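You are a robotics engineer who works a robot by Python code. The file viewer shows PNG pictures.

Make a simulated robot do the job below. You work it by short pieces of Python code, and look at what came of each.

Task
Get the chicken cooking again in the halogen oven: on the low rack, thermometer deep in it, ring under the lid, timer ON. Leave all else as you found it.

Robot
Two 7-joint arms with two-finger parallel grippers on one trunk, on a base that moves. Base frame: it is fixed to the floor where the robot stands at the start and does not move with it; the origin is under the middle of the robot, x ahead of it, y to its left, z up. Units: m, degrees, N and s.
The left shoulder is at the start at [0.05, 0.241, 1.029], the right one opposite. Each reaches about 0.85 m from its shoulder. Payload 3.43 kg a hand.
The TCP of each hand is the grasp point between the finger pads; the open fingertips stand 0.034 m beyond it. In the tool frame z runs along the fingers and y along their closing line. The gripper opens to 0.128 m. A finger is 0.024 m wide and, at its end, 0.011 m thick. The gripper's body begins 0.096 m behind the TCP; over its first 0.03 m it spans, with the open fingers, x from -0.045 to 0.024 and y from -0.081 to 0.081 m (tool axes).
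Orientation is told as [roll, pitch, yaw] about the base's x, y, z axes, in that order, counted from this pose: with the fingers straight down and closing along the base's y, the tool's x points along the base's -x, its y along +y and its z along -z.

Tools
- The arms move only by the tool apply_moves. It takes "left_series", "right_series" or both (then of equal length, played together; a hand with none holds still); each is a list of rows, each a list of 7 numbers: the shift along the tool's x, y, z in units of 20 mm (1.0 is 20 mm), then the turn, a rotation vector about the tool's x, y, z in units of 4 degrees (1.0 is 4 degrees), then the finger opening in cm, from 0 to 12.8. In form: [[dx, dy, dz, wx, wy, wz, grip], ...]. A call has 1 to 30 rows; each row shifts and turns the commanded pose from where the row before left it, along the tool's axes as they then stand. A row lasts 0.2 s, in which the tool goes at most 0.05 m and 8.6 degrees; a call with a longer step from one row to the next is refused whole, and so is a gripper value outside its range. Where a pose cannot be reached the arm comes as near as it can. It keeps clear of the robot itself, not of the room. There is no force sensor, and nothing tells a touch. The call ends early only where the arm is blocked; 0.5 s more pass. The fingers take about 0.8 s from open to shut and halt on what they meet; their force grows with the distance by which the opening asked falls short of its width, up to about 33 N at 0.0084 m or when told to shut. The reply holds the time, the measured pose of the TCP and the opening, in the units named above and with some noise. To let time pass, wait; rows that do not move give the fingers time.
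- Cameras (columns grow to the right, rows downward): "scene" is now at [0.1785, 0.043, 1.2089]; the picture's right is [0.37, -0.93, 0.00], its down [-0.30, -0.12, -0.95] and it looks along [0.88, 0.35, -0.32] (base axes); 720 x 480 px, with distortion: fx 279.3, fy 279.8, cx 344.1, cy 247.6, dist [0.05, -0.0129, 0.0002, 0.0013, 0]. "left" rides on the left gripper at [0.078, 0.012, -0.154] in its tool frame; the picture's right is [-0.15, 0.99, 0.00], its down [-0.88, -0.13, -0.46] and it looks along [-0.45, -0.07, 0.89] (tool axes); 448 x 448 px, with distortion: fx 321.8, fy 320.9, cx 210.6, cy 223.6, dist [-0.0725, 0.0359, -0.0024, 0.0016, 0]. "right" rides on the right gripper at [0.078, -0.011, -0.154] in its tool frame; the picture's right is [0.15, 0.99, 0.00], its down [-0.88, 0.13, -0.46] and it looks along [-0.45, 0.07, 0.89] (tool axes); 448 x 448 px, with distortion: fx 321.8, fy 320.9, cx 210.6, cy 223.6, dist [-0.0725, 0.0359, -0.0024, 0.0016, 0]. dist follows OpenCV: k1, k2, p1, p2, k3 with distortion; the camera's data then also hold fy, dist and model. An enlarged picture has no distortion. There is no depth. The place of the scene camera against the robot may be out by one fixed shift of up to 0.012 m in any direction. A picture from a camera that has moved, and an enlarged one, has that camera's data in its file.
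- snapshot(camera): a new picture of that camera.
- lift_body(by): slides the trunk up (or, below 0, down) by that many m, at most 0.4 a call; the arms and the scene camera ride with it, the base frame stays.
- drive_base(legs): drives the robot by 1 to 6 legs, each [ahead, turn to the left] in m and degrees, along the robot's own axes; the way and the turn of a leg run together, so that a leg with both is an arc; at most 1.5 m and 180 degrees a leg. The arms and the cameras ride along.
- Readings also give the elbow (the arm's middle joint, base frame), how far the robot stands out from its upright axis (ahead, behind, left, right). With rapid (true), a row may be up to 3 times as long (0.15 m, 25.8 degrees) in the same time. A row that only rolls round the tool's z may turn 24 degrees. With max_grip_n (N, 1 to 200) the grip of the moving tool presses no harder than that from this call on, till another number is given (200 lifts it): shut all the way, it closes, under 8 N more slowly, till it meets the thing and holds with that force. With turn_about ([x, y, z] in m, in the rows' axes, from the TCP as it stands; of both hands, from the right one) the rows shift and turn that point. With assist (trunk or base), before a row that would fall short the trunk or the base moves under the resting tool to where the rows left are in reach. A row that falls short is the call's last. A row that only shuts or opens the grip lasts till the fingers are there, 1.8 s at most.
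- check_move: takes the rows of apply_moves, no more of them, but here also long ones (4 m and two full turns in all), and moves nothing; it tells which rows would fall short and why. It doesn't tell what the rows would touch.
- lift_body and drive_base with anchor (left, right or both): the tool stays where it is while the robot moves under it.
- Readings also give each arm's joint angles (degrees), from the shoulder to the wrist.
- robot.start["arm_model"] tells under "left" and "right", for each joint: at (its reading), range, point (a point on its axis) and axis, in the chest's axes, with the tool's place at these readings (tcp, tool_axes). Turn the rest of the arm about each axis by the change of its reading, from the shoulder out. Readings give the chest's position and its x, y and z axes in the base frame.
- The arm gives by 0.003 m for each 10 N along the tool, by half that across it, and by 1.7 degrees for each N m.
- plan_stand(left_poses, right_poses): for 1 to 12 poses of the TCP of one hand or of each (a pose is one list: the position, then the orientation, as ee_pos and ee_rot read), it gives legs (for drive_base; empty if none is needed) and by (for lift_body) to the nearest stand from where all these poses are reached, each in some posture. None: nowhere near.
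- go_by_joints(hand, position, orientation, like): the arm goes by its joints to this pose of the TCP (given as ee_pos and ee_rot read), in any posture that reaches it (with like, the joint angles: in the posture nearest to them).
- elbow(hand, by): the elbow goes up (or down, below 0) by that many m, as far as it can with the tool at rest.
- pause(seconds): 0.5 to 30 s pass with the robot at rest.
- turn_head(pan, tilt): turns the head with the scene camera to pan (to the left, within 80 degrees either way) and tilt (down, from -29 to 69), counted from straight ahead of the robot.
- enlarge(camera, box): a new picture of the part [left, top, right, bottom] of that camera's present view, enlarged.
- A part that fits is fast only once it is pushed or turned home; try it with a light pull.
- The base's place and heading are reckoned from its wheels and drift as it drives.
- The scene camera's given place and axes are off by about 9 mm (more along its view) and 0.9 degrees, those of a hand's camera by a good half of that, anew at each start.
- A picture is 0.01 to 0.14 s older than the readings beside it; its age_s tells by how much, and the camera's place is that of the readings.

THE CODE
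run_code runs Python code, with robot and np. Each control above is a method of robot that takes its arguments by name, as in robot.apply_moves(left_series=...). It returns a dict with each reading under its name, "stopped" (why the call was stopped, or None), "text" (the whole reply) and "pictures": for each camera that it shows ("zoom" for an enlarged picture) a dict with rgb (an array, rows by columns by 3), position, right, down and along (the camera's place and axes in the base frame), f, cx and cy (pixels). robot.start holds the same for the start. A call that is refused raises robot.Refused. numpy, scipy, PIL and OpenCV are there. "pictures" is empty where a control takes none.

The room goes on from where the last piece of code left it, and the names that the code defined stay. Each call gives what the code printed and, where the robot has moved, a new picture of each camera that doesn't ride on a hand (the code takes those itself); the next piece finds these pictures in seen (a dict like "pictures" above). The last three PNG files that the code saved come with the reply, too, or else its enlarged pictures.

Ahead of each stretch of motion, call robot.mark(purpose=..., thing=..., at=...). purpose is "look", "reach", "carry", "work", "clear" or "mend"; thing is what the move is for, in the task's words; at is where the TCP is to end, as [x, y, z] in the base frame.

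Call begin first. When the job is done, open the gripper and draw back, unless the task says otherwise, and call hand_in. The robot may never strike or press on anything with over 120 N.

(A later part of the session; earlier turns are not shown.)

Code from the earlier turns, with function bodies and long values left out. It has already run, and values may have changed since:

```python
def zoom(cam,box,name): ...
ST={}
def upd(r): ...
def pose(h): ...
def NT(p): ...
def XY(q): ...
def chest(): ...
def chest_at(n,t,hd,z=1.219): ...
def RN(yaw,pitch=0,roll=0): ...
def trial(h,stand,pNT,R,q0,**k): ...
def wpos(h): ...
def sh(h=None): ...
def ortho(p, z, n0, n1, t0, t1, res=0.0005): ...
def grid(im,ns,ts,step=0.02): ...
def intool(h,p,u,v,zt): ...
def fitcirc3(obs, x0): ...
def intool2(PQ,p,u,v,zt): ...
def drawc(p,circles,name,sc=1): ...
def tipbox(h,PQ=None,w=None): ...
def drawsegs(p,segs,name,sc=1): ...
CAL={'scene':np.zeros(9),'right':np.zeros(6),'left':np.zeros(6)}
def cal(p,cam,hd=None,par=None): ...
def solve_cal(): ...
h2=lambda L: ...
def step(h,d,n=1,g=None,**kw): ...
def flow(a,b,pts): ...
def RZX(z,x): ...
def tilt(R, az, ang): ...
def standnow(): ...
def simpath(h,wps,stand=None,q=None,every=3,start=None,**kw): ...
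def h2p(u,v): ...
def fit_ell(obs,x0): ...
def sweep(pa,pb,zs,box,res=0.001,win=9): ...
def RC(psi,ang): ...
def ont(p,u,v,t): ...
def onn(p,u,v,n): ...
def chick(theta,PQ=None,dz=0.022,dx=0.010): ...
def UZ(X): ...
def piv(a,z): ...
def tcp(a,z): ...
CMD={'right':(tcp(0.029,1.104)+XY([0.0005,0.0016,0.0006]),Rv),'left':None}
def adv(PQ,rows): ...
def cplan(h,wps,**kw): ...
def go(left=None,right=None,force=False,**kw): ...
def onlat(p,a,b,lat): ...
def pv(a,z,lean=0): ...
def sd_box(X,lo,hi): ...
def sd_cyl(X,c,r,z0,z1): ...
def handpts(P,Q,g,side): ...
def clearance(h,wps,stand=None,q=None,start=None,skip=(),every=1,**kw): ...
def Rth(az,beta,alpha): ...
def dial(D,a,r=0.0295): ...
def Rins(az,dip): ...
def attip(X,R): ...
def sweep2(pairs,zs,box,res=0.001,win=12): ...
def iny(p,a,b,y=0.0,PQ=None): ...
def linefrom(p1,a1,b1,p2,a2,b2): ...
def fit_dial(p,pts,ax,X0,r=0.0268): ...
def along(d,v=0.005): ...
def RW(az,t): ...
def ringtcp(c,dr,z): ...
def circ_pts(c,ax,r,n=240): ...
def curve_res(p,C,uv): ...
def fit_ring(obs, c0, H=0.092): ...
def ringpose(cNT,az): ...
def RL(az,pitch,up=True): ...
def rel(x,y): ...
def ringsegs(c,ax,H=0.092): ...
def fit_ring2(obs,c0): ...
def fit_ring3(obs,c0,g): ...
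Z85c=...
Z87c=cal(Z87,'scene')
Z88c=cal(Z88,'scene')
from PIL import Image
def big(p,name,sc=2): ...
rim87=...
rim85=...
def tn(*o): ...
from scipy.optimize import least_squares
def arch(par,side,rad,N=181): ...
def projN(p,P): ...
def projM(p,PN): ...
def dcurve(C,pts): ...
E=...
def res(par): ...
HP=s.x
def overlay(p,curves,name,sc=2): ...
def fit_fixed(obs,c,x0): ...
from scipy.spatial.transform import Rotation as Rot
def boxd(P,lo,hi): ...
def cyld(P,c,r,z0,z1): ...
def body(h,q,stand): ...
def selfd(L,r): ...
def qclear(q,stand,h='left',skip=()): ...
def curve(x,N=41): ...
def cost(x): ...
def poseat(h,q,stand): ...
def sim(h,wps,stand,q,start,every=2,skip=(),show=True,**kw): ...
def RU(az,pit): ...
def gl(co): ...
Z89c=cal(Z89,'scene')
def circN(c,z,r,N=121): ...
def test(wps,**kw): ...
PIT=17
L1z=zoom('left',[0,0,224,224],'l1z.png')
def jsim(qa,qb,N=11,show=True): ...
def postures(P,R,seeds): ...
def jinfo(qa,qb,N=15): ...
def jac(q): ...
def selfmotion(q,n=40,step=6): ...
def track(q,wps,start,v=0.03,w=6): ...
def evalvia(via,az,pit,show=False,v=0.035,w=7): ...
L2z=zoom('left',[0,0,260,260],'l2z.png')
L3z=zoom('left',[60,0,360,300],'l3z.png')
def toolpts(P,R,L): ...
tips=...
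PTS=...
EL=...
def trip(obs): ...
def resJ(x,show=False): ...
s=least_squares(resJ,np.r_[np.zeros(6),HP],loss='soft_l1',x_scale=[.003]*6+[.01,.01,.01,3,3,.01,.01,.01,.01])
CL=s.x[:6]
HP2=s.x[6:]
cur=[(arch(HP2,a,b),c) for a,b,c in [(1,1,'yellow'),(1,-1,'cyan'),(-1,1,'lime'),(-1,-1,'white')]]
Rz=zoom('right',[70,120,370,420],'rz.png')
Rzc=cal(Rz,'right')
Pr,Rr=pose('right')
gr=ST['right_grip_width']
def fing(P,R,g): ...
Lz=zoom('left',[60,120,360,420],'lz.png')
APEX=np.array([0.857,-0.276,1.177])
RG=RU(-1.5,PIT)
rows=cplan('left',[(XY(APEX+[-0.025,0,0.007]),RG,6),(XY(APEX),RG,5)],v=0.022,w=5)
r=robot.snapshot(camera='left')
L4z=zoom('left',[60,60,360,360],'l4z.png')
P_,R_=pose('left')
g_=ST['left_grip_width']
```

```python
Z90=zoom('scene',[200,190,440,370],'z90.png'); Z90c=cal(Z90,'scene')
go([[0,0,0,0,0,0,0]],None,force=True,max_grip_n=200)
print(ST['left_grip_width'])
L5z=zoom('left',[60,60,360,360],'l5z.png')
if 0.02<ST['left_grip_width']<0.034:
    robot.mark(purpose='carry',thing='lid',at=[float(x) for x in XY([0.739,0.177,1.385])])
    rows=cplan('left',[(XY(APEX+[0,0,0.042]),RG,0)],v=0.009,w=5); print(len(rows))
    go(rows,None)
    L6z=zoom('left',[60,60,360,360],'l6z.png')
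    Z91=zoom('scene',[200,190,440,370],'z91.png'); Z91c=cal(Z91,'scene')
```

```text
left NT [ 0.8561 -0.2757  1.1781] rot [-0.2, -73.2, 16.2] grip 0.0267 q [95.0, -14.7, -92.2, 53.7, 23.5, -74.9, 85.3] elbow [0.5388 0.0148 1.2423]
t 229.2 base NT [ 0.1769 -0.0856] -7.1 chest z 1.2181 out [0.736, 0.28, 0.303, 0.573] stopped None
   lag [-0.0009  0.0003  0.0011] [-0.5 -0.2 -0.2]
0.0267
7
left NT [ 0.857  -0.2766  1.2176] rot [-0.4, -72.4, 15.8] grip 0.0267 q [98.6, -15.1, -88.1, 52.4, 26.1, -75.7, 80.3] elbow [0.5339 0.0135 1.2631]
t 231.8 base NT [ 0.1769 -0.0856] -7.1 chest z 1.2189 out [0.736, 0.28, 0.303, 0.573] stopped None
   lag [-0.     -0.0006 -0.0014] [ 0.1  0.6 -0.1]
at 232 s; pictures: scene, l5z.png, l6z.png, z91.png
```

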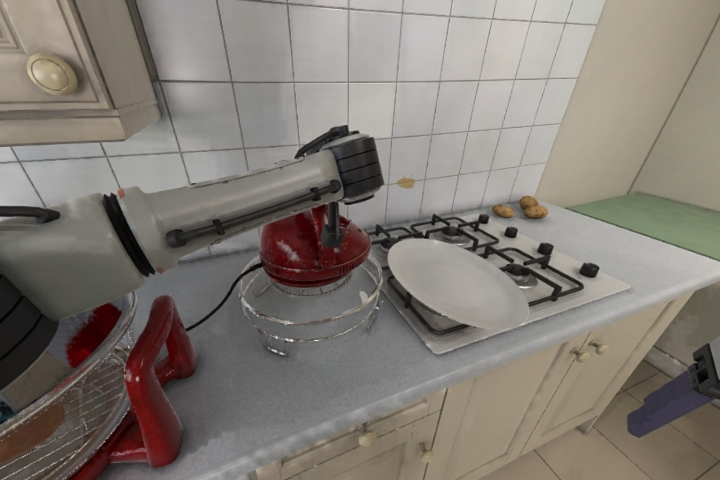

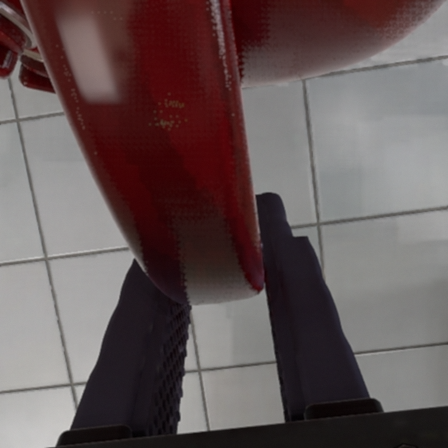

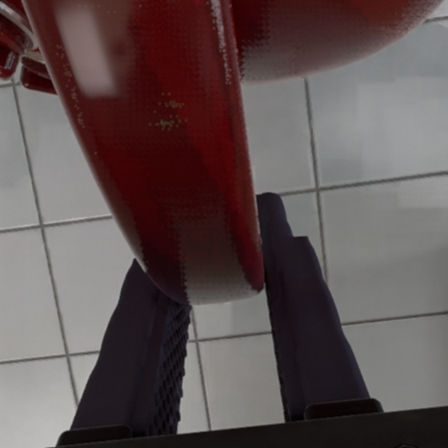

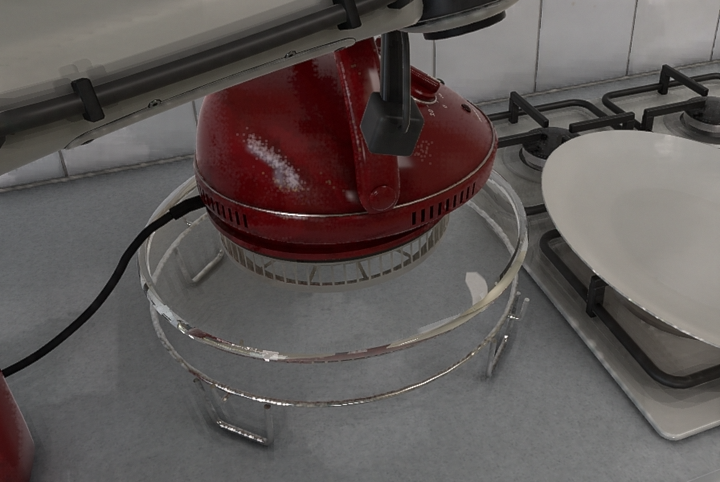

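```python
wa=[(XY([0.83,-0.245,1.31]),RU(-14,PIT),0),(XY([0.775,-0.185,1.418]),RU(-30,PIT),0),(XY([0.745,-0.125,1.425]),RU(-42,PIT),0)]
wb=[(XY([0.727,-0.03,1.425]),RU(-58,PIT),0),(XY([0.73,0.10,1.425]),RU(-62,PIT),0),(XY([0.739,0.177,1.42]),RU(-60,PIT),0),(XY([0.739,0.177,1.385]),RU(-60,PIT),0)]
t1=test(wa+wb,v=0.035,w=7,ease=False); print(t1)
stn=standnow(); c_,C_=chest_at(*stn)
Qs,em=track(ST['left_joint angles'],wa+wb,pose('left'),v=0.04,w=7)
for q in Qs[::2]:
    d,p,R=qclear(q,stn,skip=('lidh','lid')); k=min((k for k in d if k!='self'),key=d.get); print(q.round().astype(int),p.round(2),'el',body('left',q,stn)[0][-5].round(2),k,round(d[k],3))
if 'every row' in t1[1]:
    rows=cplan('left',wa,v=0.02,w=4); print(len(rows))
    go(rows,None)
    r=robot.turn_head(pan=22,tilt=26); upd(r)
    Z92=zoom('scene',[180,60,660,380],'z92.png'); Z92c=cal(Z92,'scene')
```

```text
(19, 'every row is in reach', None)
[101  -8 -85  62  29 -75  77] [ 0.85 -0.26  1.25] el [0.54 0.05 1.28] oven 0.056
[106   2 -79  75  36 -73  68] [ 0.82 -0.24  1.32] el [0.55 0.1  1.31] oven 0.071
[110  12 -73  84  47 -71  58] [ 0.79 -0.21  1.38] el [0.55 0.16 1.33] oven 0.089
[110  23 -65  91  60 -68  45] [ 0.76 -0.16  1.42] el [0.54 0.22 1.33] oven 0.091
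[104  38 -55  97  79 -64  25] [ 0.74 -0.09  1.42] el [0.52 0.29 1.29] oven 0.074
[ 98  47 -45  93  99 -67   2] [ 0.73 -0.01  1.42] el [0.5  0.34 1.26] knob 0.06
[ 95  53 -39  87 109 -73 -11] [0.73 0.06 1.42] el [0.48 0.36 1.25] knob 0.055
[ 93  58 -36  79 115 -80 -21] [0.73 0.14 1.42] el [0.46 0.38 1.25] cup 0.067
[ 86  64 -34  80 119 -79 -27] [0.74 0.18 1.39] el [0.43 0.4  1.23] cup 0.062
17
left NT [ 0.7463 -0.1249  1.4244] rot [-1.0, -72.8, -23.7] grip 0.0267 q [109.1, 31.2, -61.2, 95.4, 69.9, -65.5, 37.0] elbow [0.5313 0.262  1.3139]
t 236.1 base NT [ 0.1769 -0.0856] -7.1 chest z 1.2169 out [0.612, 0.28, 0.459, 0.573] stopped None
   lag [ 0.0013  0.0001 -0.0006] [-0.2  0.2 -0.4]
at 238 s; pictures: scene, z92.png
```

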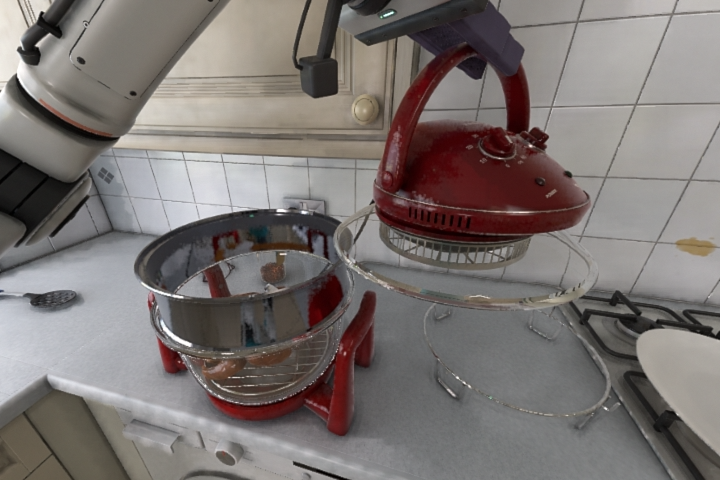

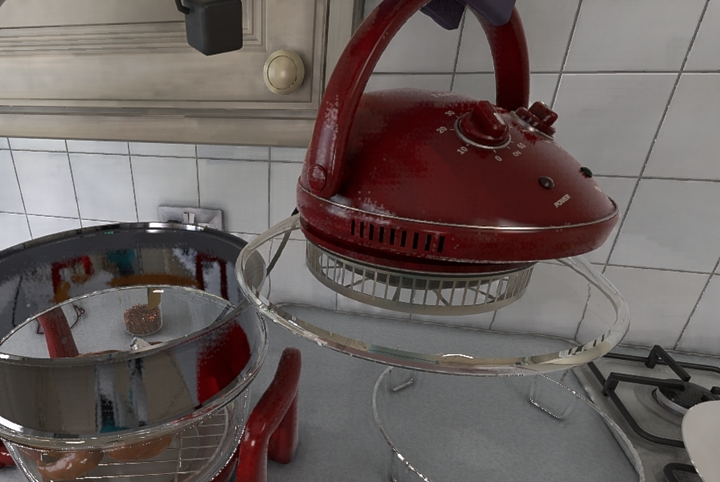

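```python
Z93=zoom('scene',[450,105,590,200],'z93.png'); Z93c=cal(Z93,'scene')
Z94=zoom('scene',[320,130,620,330],'z94.png'); Z94c=cal(Z94,'scene')
Z95=zoom('scene',[120,180,390,360],'z95.png'); Z95c=cal(Z95,'scene')
Pl,Rl=pose('left'); Pl=NT(Pl)
big(Z93c,'a93.png')
overlay(Z94c,[(circN(Pl[:2],Pl[2]-0.216,0.160),'red')],'o94.png')
overlay(Z95c,[(circN((0.739,0.177),1.178,0.163),'red')],'o95.png')
```

```text
at 238 s; pictures: a93.png, o94.png, o95.png
```

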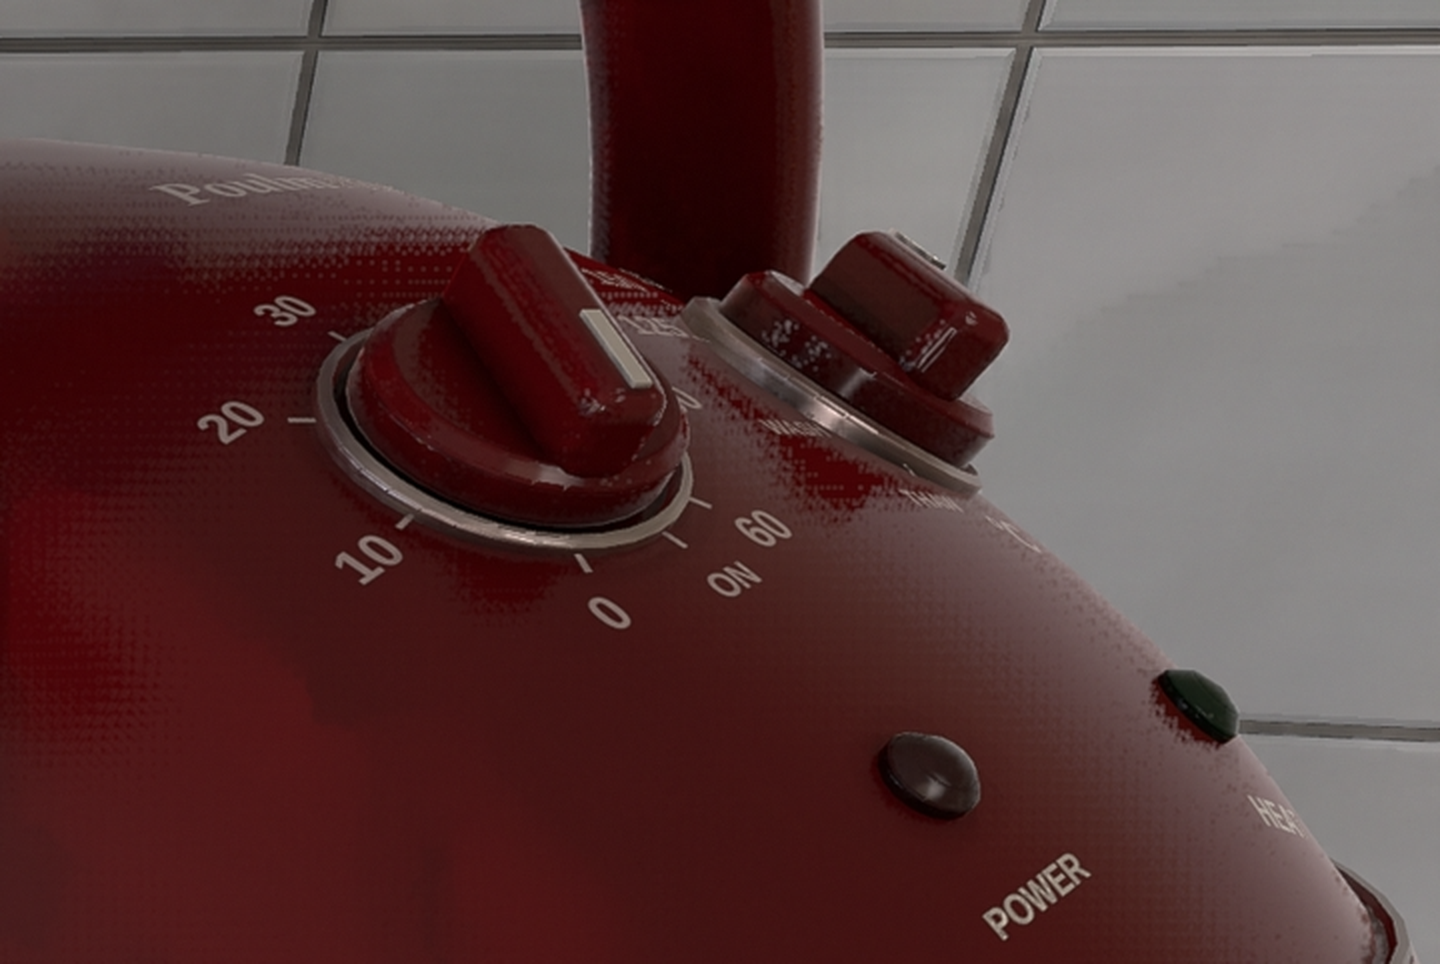

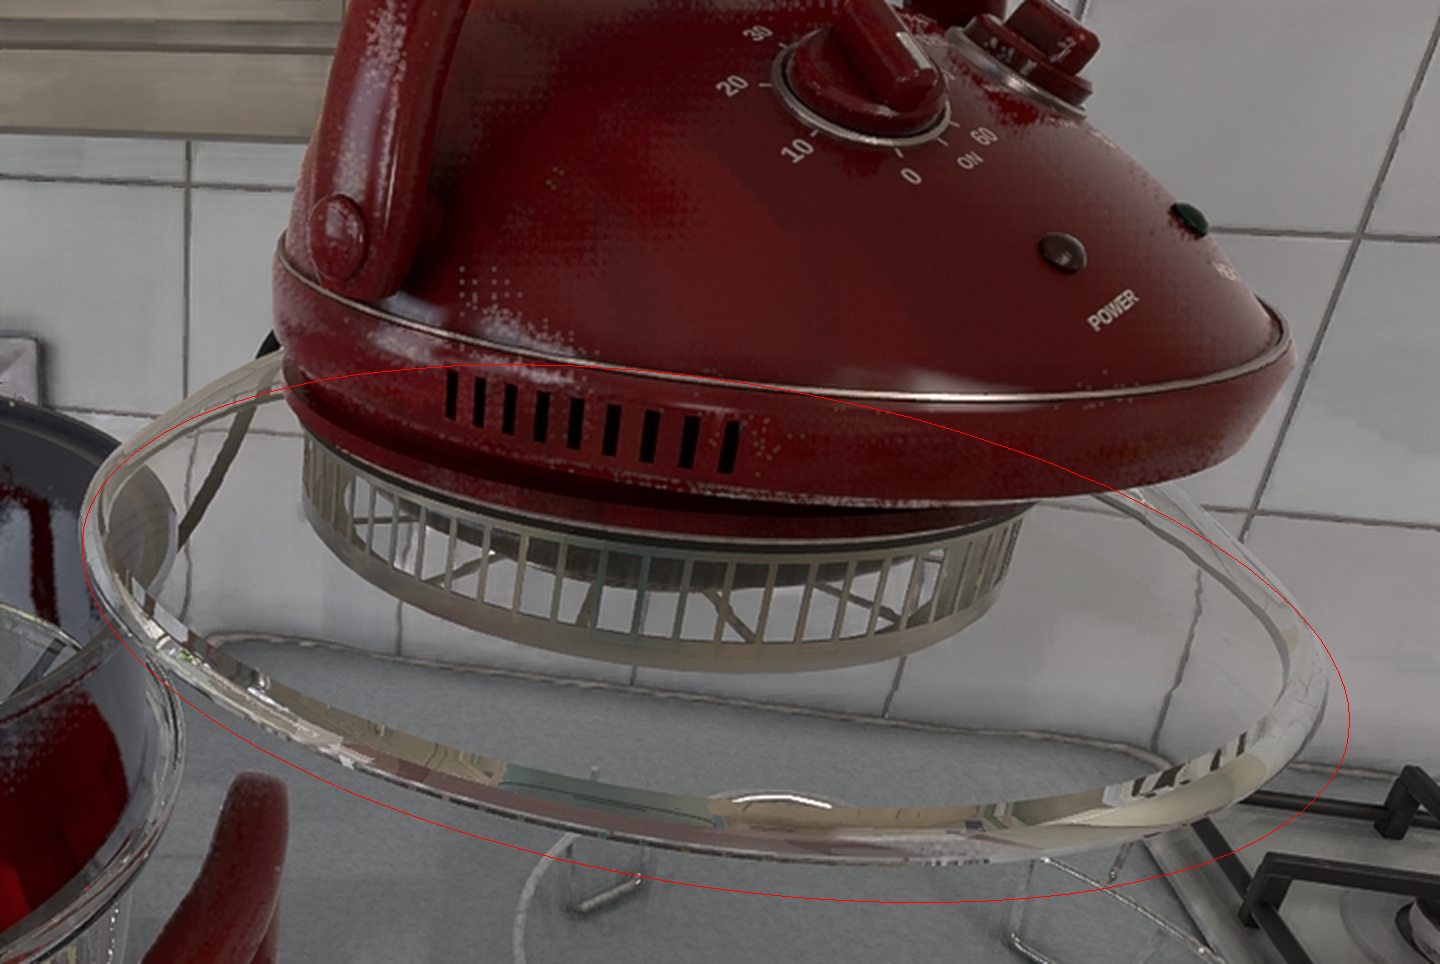

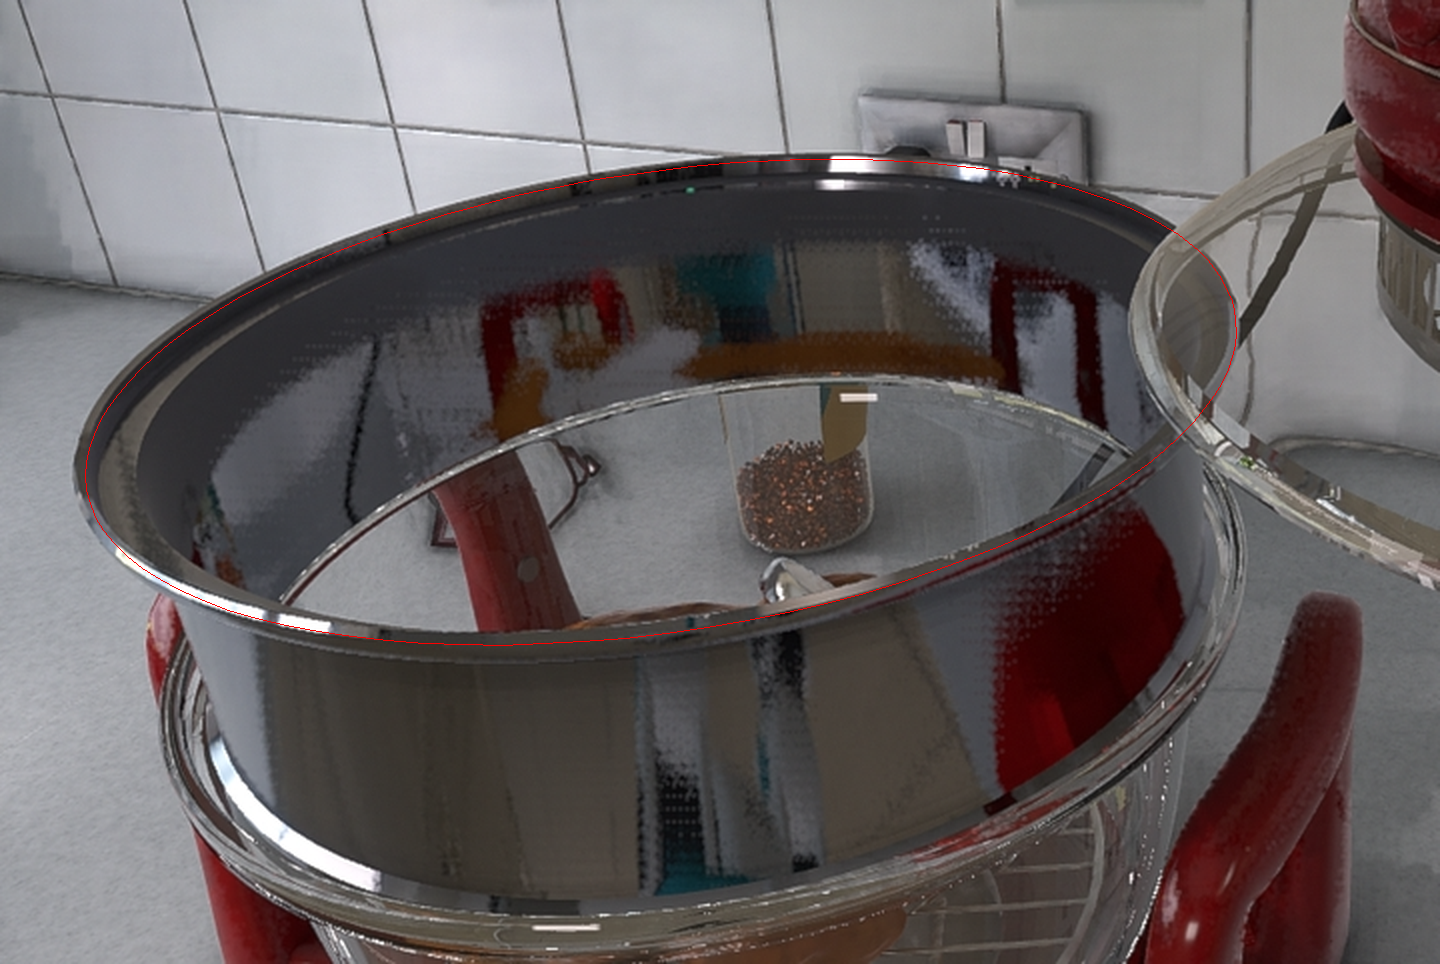

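```python
def tcirc(c,r,tn_=0,tt_=0,N=181):
    ph=np.linspace(0,2*np.pi,N); x=r*np.cos(ph);y=r*np.sin(ph)
    L=np.c_[x,y,np.zeros(N)]; Rm=Rot.from_rotvec(np.radians([tt_,-tn_,0])).as_matrix()
    return np.array(c)+L@Rm.T   # tn_: rises toward +n, tt_: rises toward +t
from matplotlib.path import Path as MPath
```

```text
Traceback (most recent call last):
  File "code168", line 5, in <module>
    from matplotlib.path import Path as MPath
ModuleNotFoundError: No module named 'matplotlib'
at 238 s; pictures: none, as the robot has not moved
```

```python
import cv2
def tcirc(c,r,tn_=0,tt_=0,N=181):
    ph=np.linspace(0,2*np.pi,N); L=np.c_[r*np.cos(ph),r*np.sin(ph),np.zeros(N)]; Rm=Rot.from_rotvec(np.radians([tt_,-tn_,0])).as_matrix()
    return np.array(c)+L@Rm.T
def tres(p,pts,c,R,rho,tn_=0,tt_=0):
    C3=tcirc(c,R,tn_,tt_); C=projM(p,C3); dep=np.linalg.norm(C3-NT(p['position']),axis=1); out=[]
    Cf=C.astype(np.float32).reshape(-1,1,2)
    for q in np.array(pts):
        d=-cv2.pointPolygonTest((Cf*100),(float(q[0]*100),float(q[1]*100)),True)/100
        i=np.argmin(np.linalg.norm(C-q,axis=1)); out.append(d*dep[i]/p['f']-rho)
    return np.array(out)*1000
rim94=h2([(83,540),(88,495),(115,450),(170,405),(230,372),(275,350),(95,590),(140,645),(200,692),(300,752),(400,790),(500,820),(600,838),(700,852),(800,862),(900,865),(1000,862),(1100,852),(1180,835),(1250,800),(1300,755),(1326,700),(1322,650),(1300,605),(1250,550),(1200,505),(1172,482)])
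ring95=h2([(74,470),(80,510),(110,555),(160,592),(230,622),(320,647),(420,660),(520,663),(640,655),(760,637),(880,606),(1000,560),(1100,508),(1180,447),(1225,385),(1239,335),(1230,285),(1190,240),(1120,198),(1020,169),(900,155),(780,154),(660,165),(540,185),(420,214),(310,253),(210,303),(130,368),(88,425)])
ds=[1e-4]*3+[0.02]*2
def fitT(p,pts,c0,R,rho,tiltfree=True):
    f_=lambda x: tres(p,pts,x[:3],R,rho,*(x[3:] if tiltfree else (0,0)))
    def J(x):
        r0=f_(x); return np.array([(f_(x+np.eye(len(x))[i]*ds[i])-r0)/ds[i] for i in range(len(x))]).T
    s=least_squares(f_,list(c0)+([0,0] if tiltfree else []),jac=J,x_scale=ds[:5 if tiltfree else 3]); return s.x.round(4),round(float(np.sqrt(np.mean(s.fun**2))),2)
print('TCP',Pl)
for R_ in (0.150,0.152,0.154,0.156):
    print(R_,'hang',fitT(Z94c,rim94,[0.746,-0.125,1.215],R_,0.004),'| stand',fitT(Z87c,rim87,[0.857,-0.275,0.965],R_,0.004),fitT(Z85c,rim85,[0.857,-0.275,0.965],R_,0.004))
for R_ in (0.160,0.162,0.164):
    print(R_,'ring',fitT(Z95c,ring95,[0.739,0.177,1.176],R_,0.002),fitT(Z95c,ring95,[0.739,0.177,1.176],R_,0.002,False))
```

```text
TCP [ 0.7439 -0.1254  1.4236]
0.15 hang (array([ 0.7352, -0.1219,  1.2197,  1.0444, -0.0328]), 1.25) | stand (array([ 0.8447, -0.2684,  0.9736,  0.3774, -0.2535]), 0.57) (array([ 0.8398, -0.2656,  0.9786, -0.0134, -0.5441]), 0.77)
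0.152 hang (array([ 0.74  , -0.1225,  1.2177,  1.0553, -0.0339]), 1.26) | stand (array([ 0.8503, -0.2702,  0.9685,  0.3858, -0.2563]), 0.58) (array([ 0.8454, -0.2684,  0.9737, -0.0031, -0.5483]), 0.78)
0.154 hang (array([ 0.7449, -0.1231,  1.2158,  1.0723, -0.0347]), 1.28) | stand (array([ 0.8559, -0.272 ,  0.9634,  0.3943, -0.2593]), 0.59) (array([ 0.851 , -0.2711,  0.9687,  0.0077, -0.5525]), 0.79)
0.156 hang (array([ 0.7497, -0.1238,  1.2138,  1.0835, -0.037 ]), 1.3) | stand (array([ 0.8615, -0.2738,  0.9583,  0.4016, -0.2617]), 0.6) (array([ 0.8567, -0.2739,  0.9638,  0.0282, -0.5578]), 0.8)
0.16 ring (array([0.7314, 0.1731, 1.1813, 0.3396, 0.344 ]), 0.5) (array([0.73  , 0.172 , 1.1822]), 0.85)
0.162 ring (array([0.736 , 0.1762, 1.179 , 0.3441, 0.3471]), 0.51) (array([0.7345, 0.175 , 1.1799]), 0.86)
0.164 ring (array([0.7405, 0.1793, 1.1766, 0.3514, 0.3514]), 0.52) (array([0.739 , 0.178 , 1.1775]), 0.88)
at 238 s; pictures: none, as the robot has not moved
```

```python
wb=[(XY([0.726,-0.035,1.422]),RU(-57,PIT),0),(XY([0.728,0.10,1.42]),RU(-62,PIT),0),(XY([0.736,0.176,1.41]),RU(-60,PIT),0)]
rows=cplan('left',wb,v=0.018,w=3.5); print(len(rows))
go(rows,None)
r=robot.snapshot(camera='scene')
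Z96=zoom('scene',[110,120,410,320],'z96.png'); Z96c=cal(Z96,'scene'); big(Z96c,'a96.png')
Pl=NT(pose('left')[0])
```

```text
19
left NT [0.7352 0.1757 1.4085] rot [-1.4, -72.6, -41.4] grip 0.0267 q [93.5, 62.8, -37.9, 77.5, 118.4, -81.0, -24.7] elbow [0.4392 0.3986 1.2408]
t 242.5 base NT [ 0.1769 -0.0856] -7.1 chest z 1.2166 out [0.563, 0.28, 0.578, 0.572] stopped None
   lag [-0.0008 -0.0003 -0.0015] [-0.1  0.4 -0.5]
at 243 s; pictures: scene, z96.png, a96.png
```

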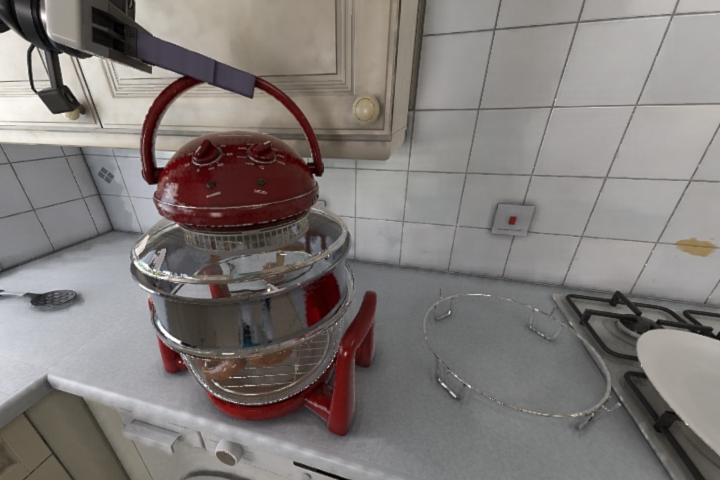

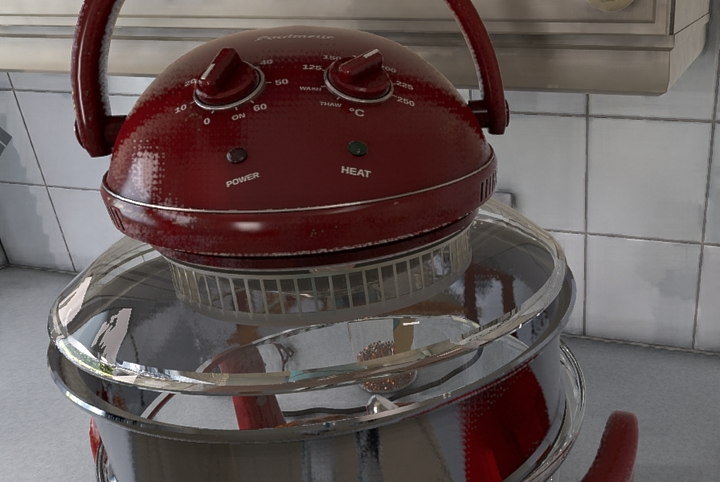

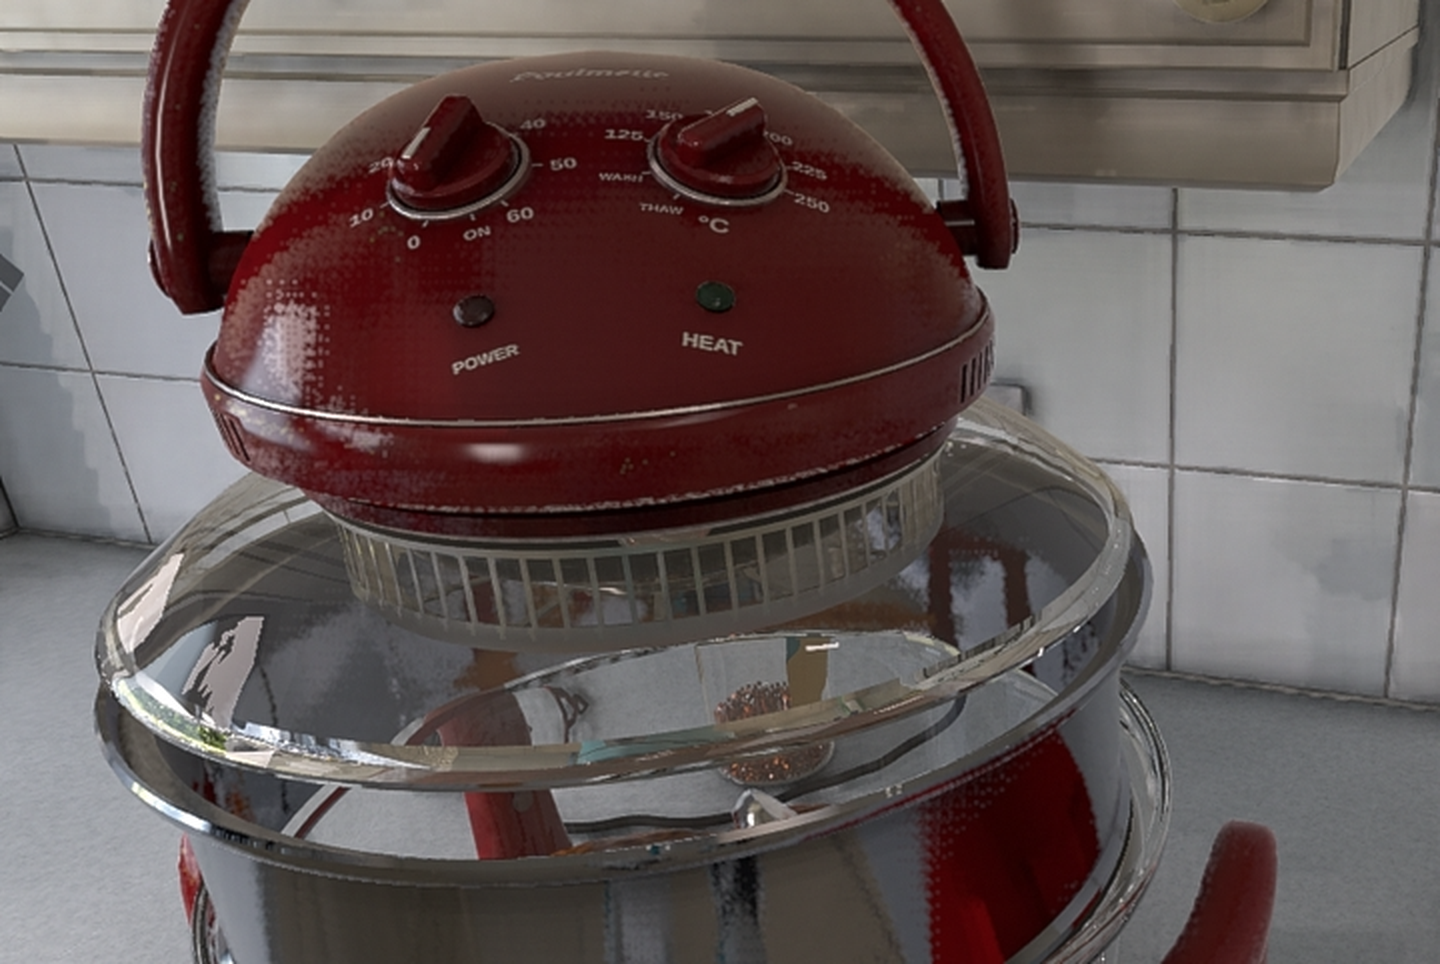

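```python
rim96=h2([(96,640),(103,610),(125,575),(160,540),(205,505),(250,473),(100,675),(125,712),(170,745),(230,769),(300,783),(400,791),(500,789),(600,781),(700,768),(800,748),(900,718),(980,685),(1050,645),(1100,600),(1128,555),(1132,520),(1115,482),(1075,450),(1030,420),(990,400)])
ring96=h2([(94,715),(100,755),(130,800),(180,838),(250,866),(330,881),(420,886),(520,884),(640,873),(760,852),(880,820),(980,780),(1060,730),(1120,670),(1150,615),(1153,575),(1140,540)])
print(Pl)
for R_ in (0.153,0.1545,0.156,0.1575): print(R_,fitT(Z96c,rim96,[0.738,0.177,1.2],R_,0.004))
for R_ in (0.162,0.163,0.164): print(R_,fitT(Z96c,ring96,[0.738,0.177,1.178],R_,0.002),fitT(Z96c,ring96,[0.738,0.177,1.178],R_,0.002,False))
x_=fitT(Z96c,rim96,[0.738,0.177,1.2],0.155,0.004)[0]; y_=fitT(Z96c,ring96,[0.738,0.177,1.178],0.163,0.002)[0]
overlay(Z96c,[(tcirc(x_[:3],0.159,*x_[3:]),'yellow'),(tcirc(y_[:3],0.165,*y_[3:]),'cyan'),(np.array([Pl,Pl-[0,0,0.21]]),'lime')],'o96.png')
Z97=zoom('scene',[120,50,360,210],'z97.png'); Z97c=cal(Z97,'scene'); big(Z97c,'a97.png')
```

```text
[0.7352 0.1757 1.4085]
0.153 (array([0.7319, 0.181 , 1.2019, 0.3317, 0.6377]), 1.27)
0.1545 (array([0.7354, 0.1834, 1.2002, 0.3423, 0.6446]), 1.28)
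0.156 (array([0.739 , 0.1858, 1.1986, 0.3517, 0.6509]), 1.29)
0.1575 (array([0.7425, 0.1883, 1.1969, 0.3599, 0.656 ]), 1.3)
0.162 (array([ 0.732 ,  0.1796,  1.1783, -0.0362,  0.0388]), 0.56) (array([0.732 , 0.1795, 1.1783]), 0.56)
0.163 (array([ 0.7342,  0.1811,  1.1771, -0.0385,  0.0378]), 0.57) (array([0.7342, 0.1811, 1.1771]), 0.57)
0.164 (array([ 0.7365,  0.1826,  1.1759, -0.0352,  0.0401]), 0.57) (array([0.7365, 0.1826, 1.1759]), 0.57)
at 243 s; pictures: o96.png, z97.png, a97.png
```

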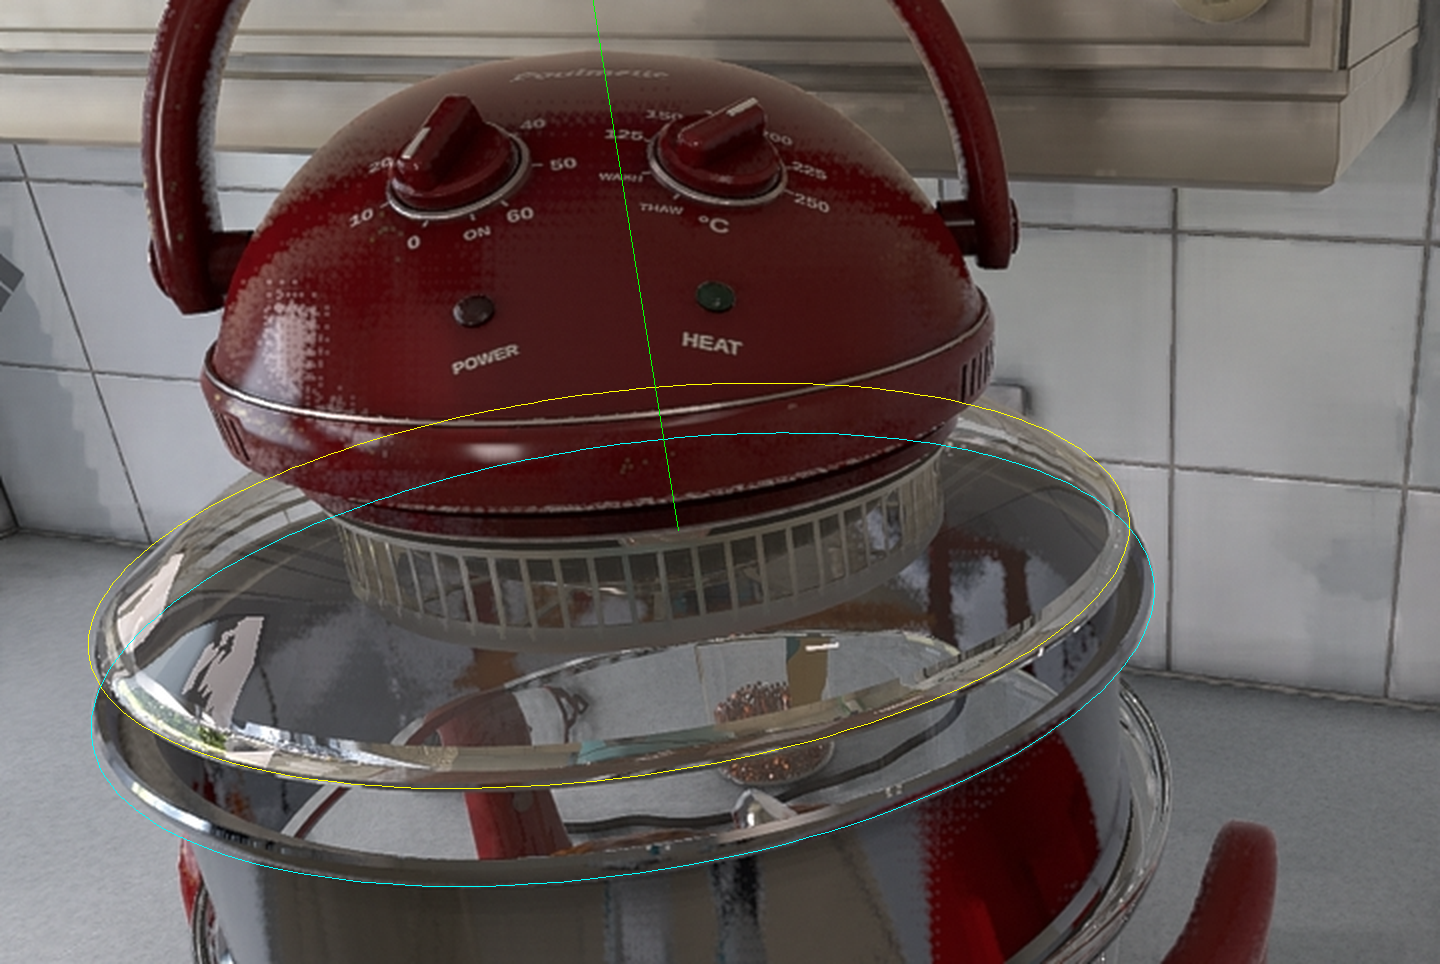

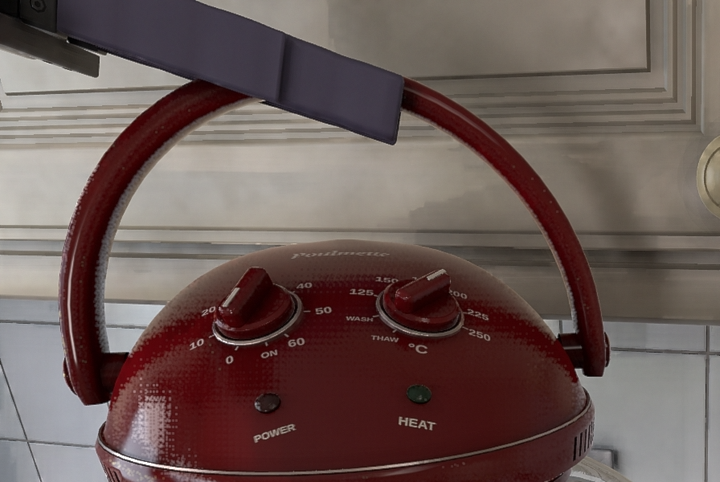

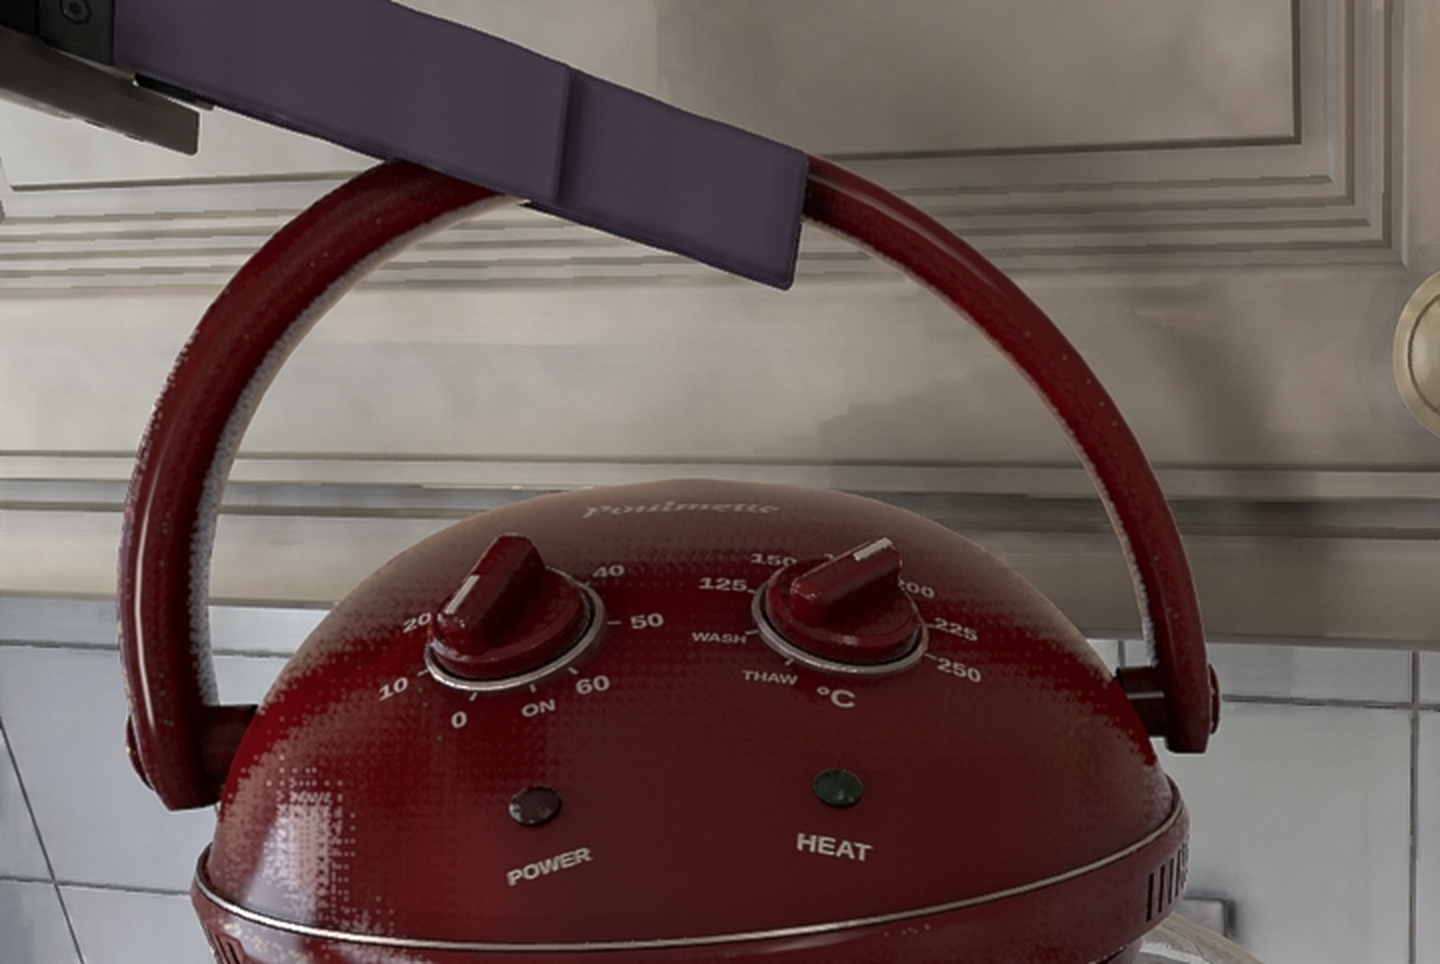

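```python
Z98=zoom('scene',[120,180,390,360],'z98.png'); Z98c=cal(Z98,'scene')
print(NT(Z95c['position']),NT(Z98c['position']),Z95c['along'],Z98c['along'])
A=Z95['rgb'].astype(float);B=Z98['rgb'].astype(float)
im=np.stack([A.mean(2),B.mean(2),B.mean(2)],-1).clip(0,255).astype(np.uint8)
Image.fromarray(im).resize((1440,im.shape[0]*2),Image.LANCZOS).save('diff.png')
y95=fitT(Z95c,ring95,[0.739,0.177,1.176],0.163,0.002)[0]
overlay(Z98c,[(tcirc(y95[:3],0.165,*y95[3:]),'cyan')],'o98.png')
```

```text
[ 0.3634 -0.0746  1.3733] [ 0.3634 -0.0734  1.3735] [ 0.7639  0.4715 -0.4406] [ 0.764   0.4711 -0.4408]
at 243 s; pictures: z98.png, diff.png, o98.png
```

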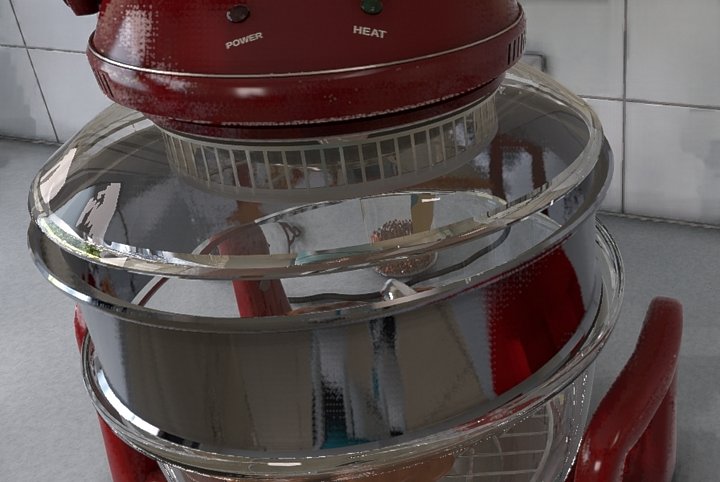

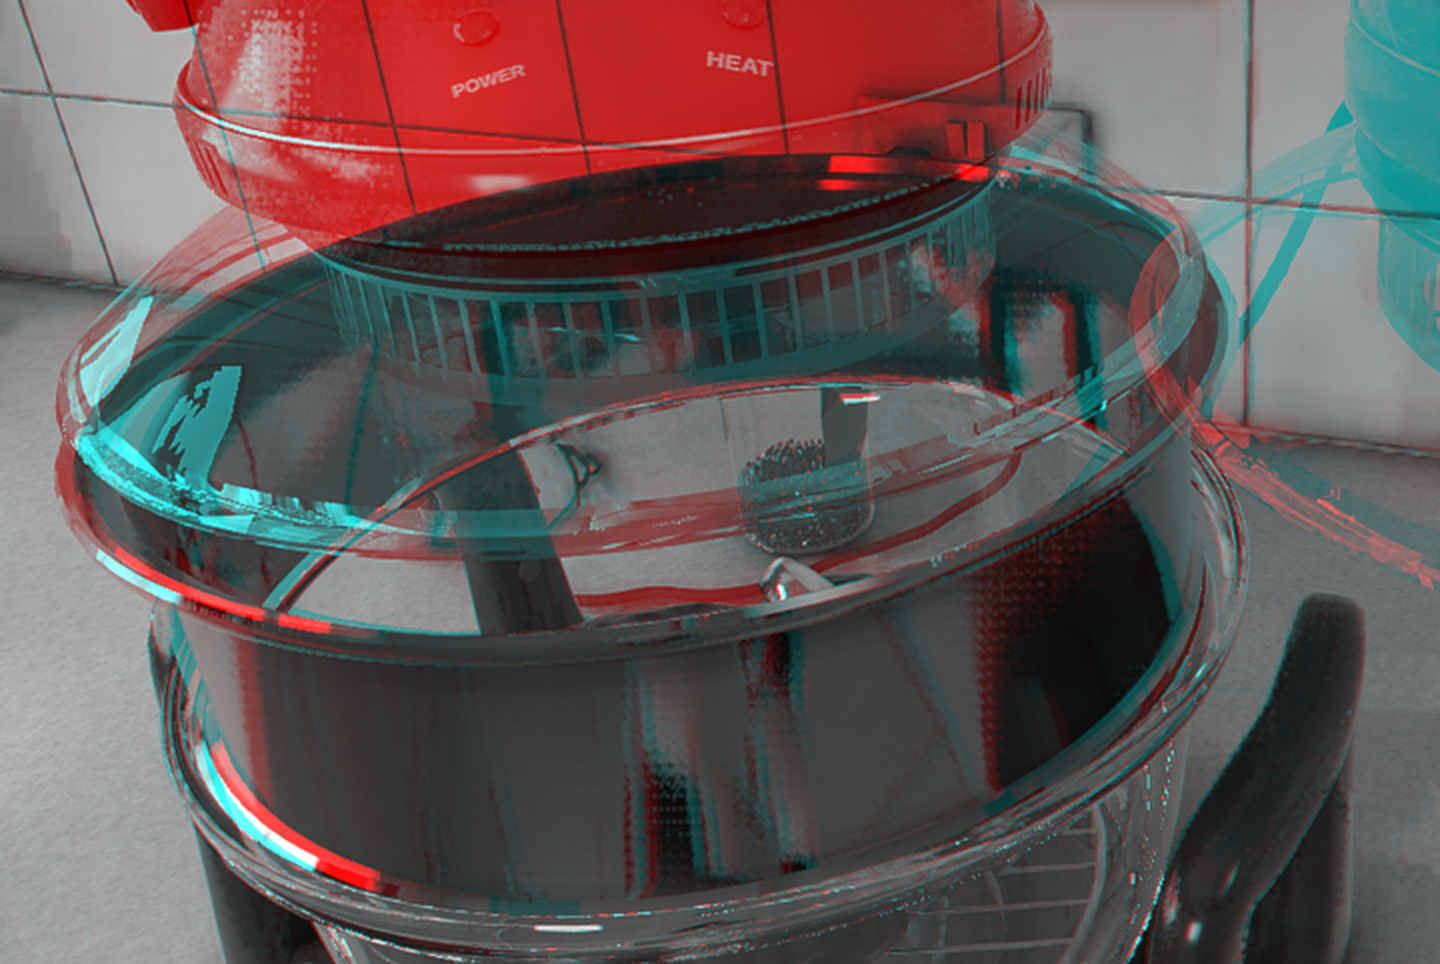

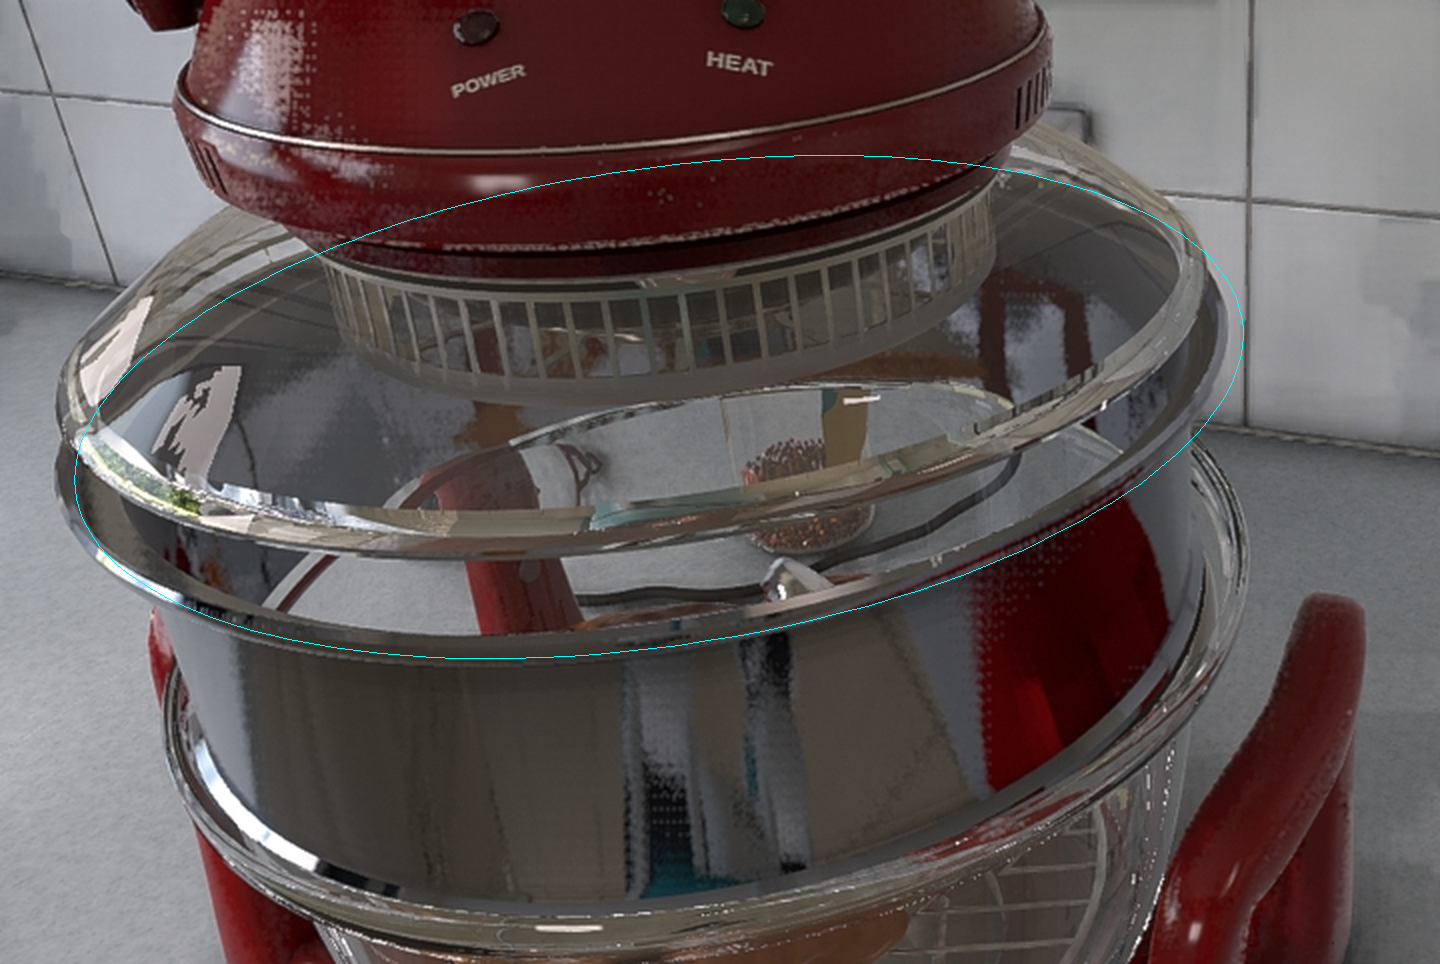

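```python
Pc=NT(CMD['left'][0]); print(Pc)
RF=RU(-60,PIT)
rows=cplan('left',[(XY([0.735,0.1745,1.40]),RF,0),(XY([0.735,0.1745,1.384]),RF,0)],v=0.006,w=3); print(len(rows))
go(rows,None)
Z99=zoom('scene',[120,170,390,350],'z99.png'); Z99c=cal(Z99,'scene'); big(Z99c,'a99.png')
```

```text
[0.736 0.176 1.41 ]
6
left NT [0.7325 0.1765 1.3928] rot [-2.3, -74.1, -40.5] grip 0.0267 q [87.9, 66.0, -36.2, 81.7, 120.8, -76.7, -25.8] elbow [0.4267 0.407  1.2274]
t 244.0 base NT [ 0.1769 -0.0856] -7.1 chest z 1.2169 out [0.56, 0.28, 0.584, 0.573] stopped None
   lag [-0.0025  0.002   0.0088] [-0.1 -1.1 -0.7]
at 244 s; pictures: scene, z99.png, a99.png
```

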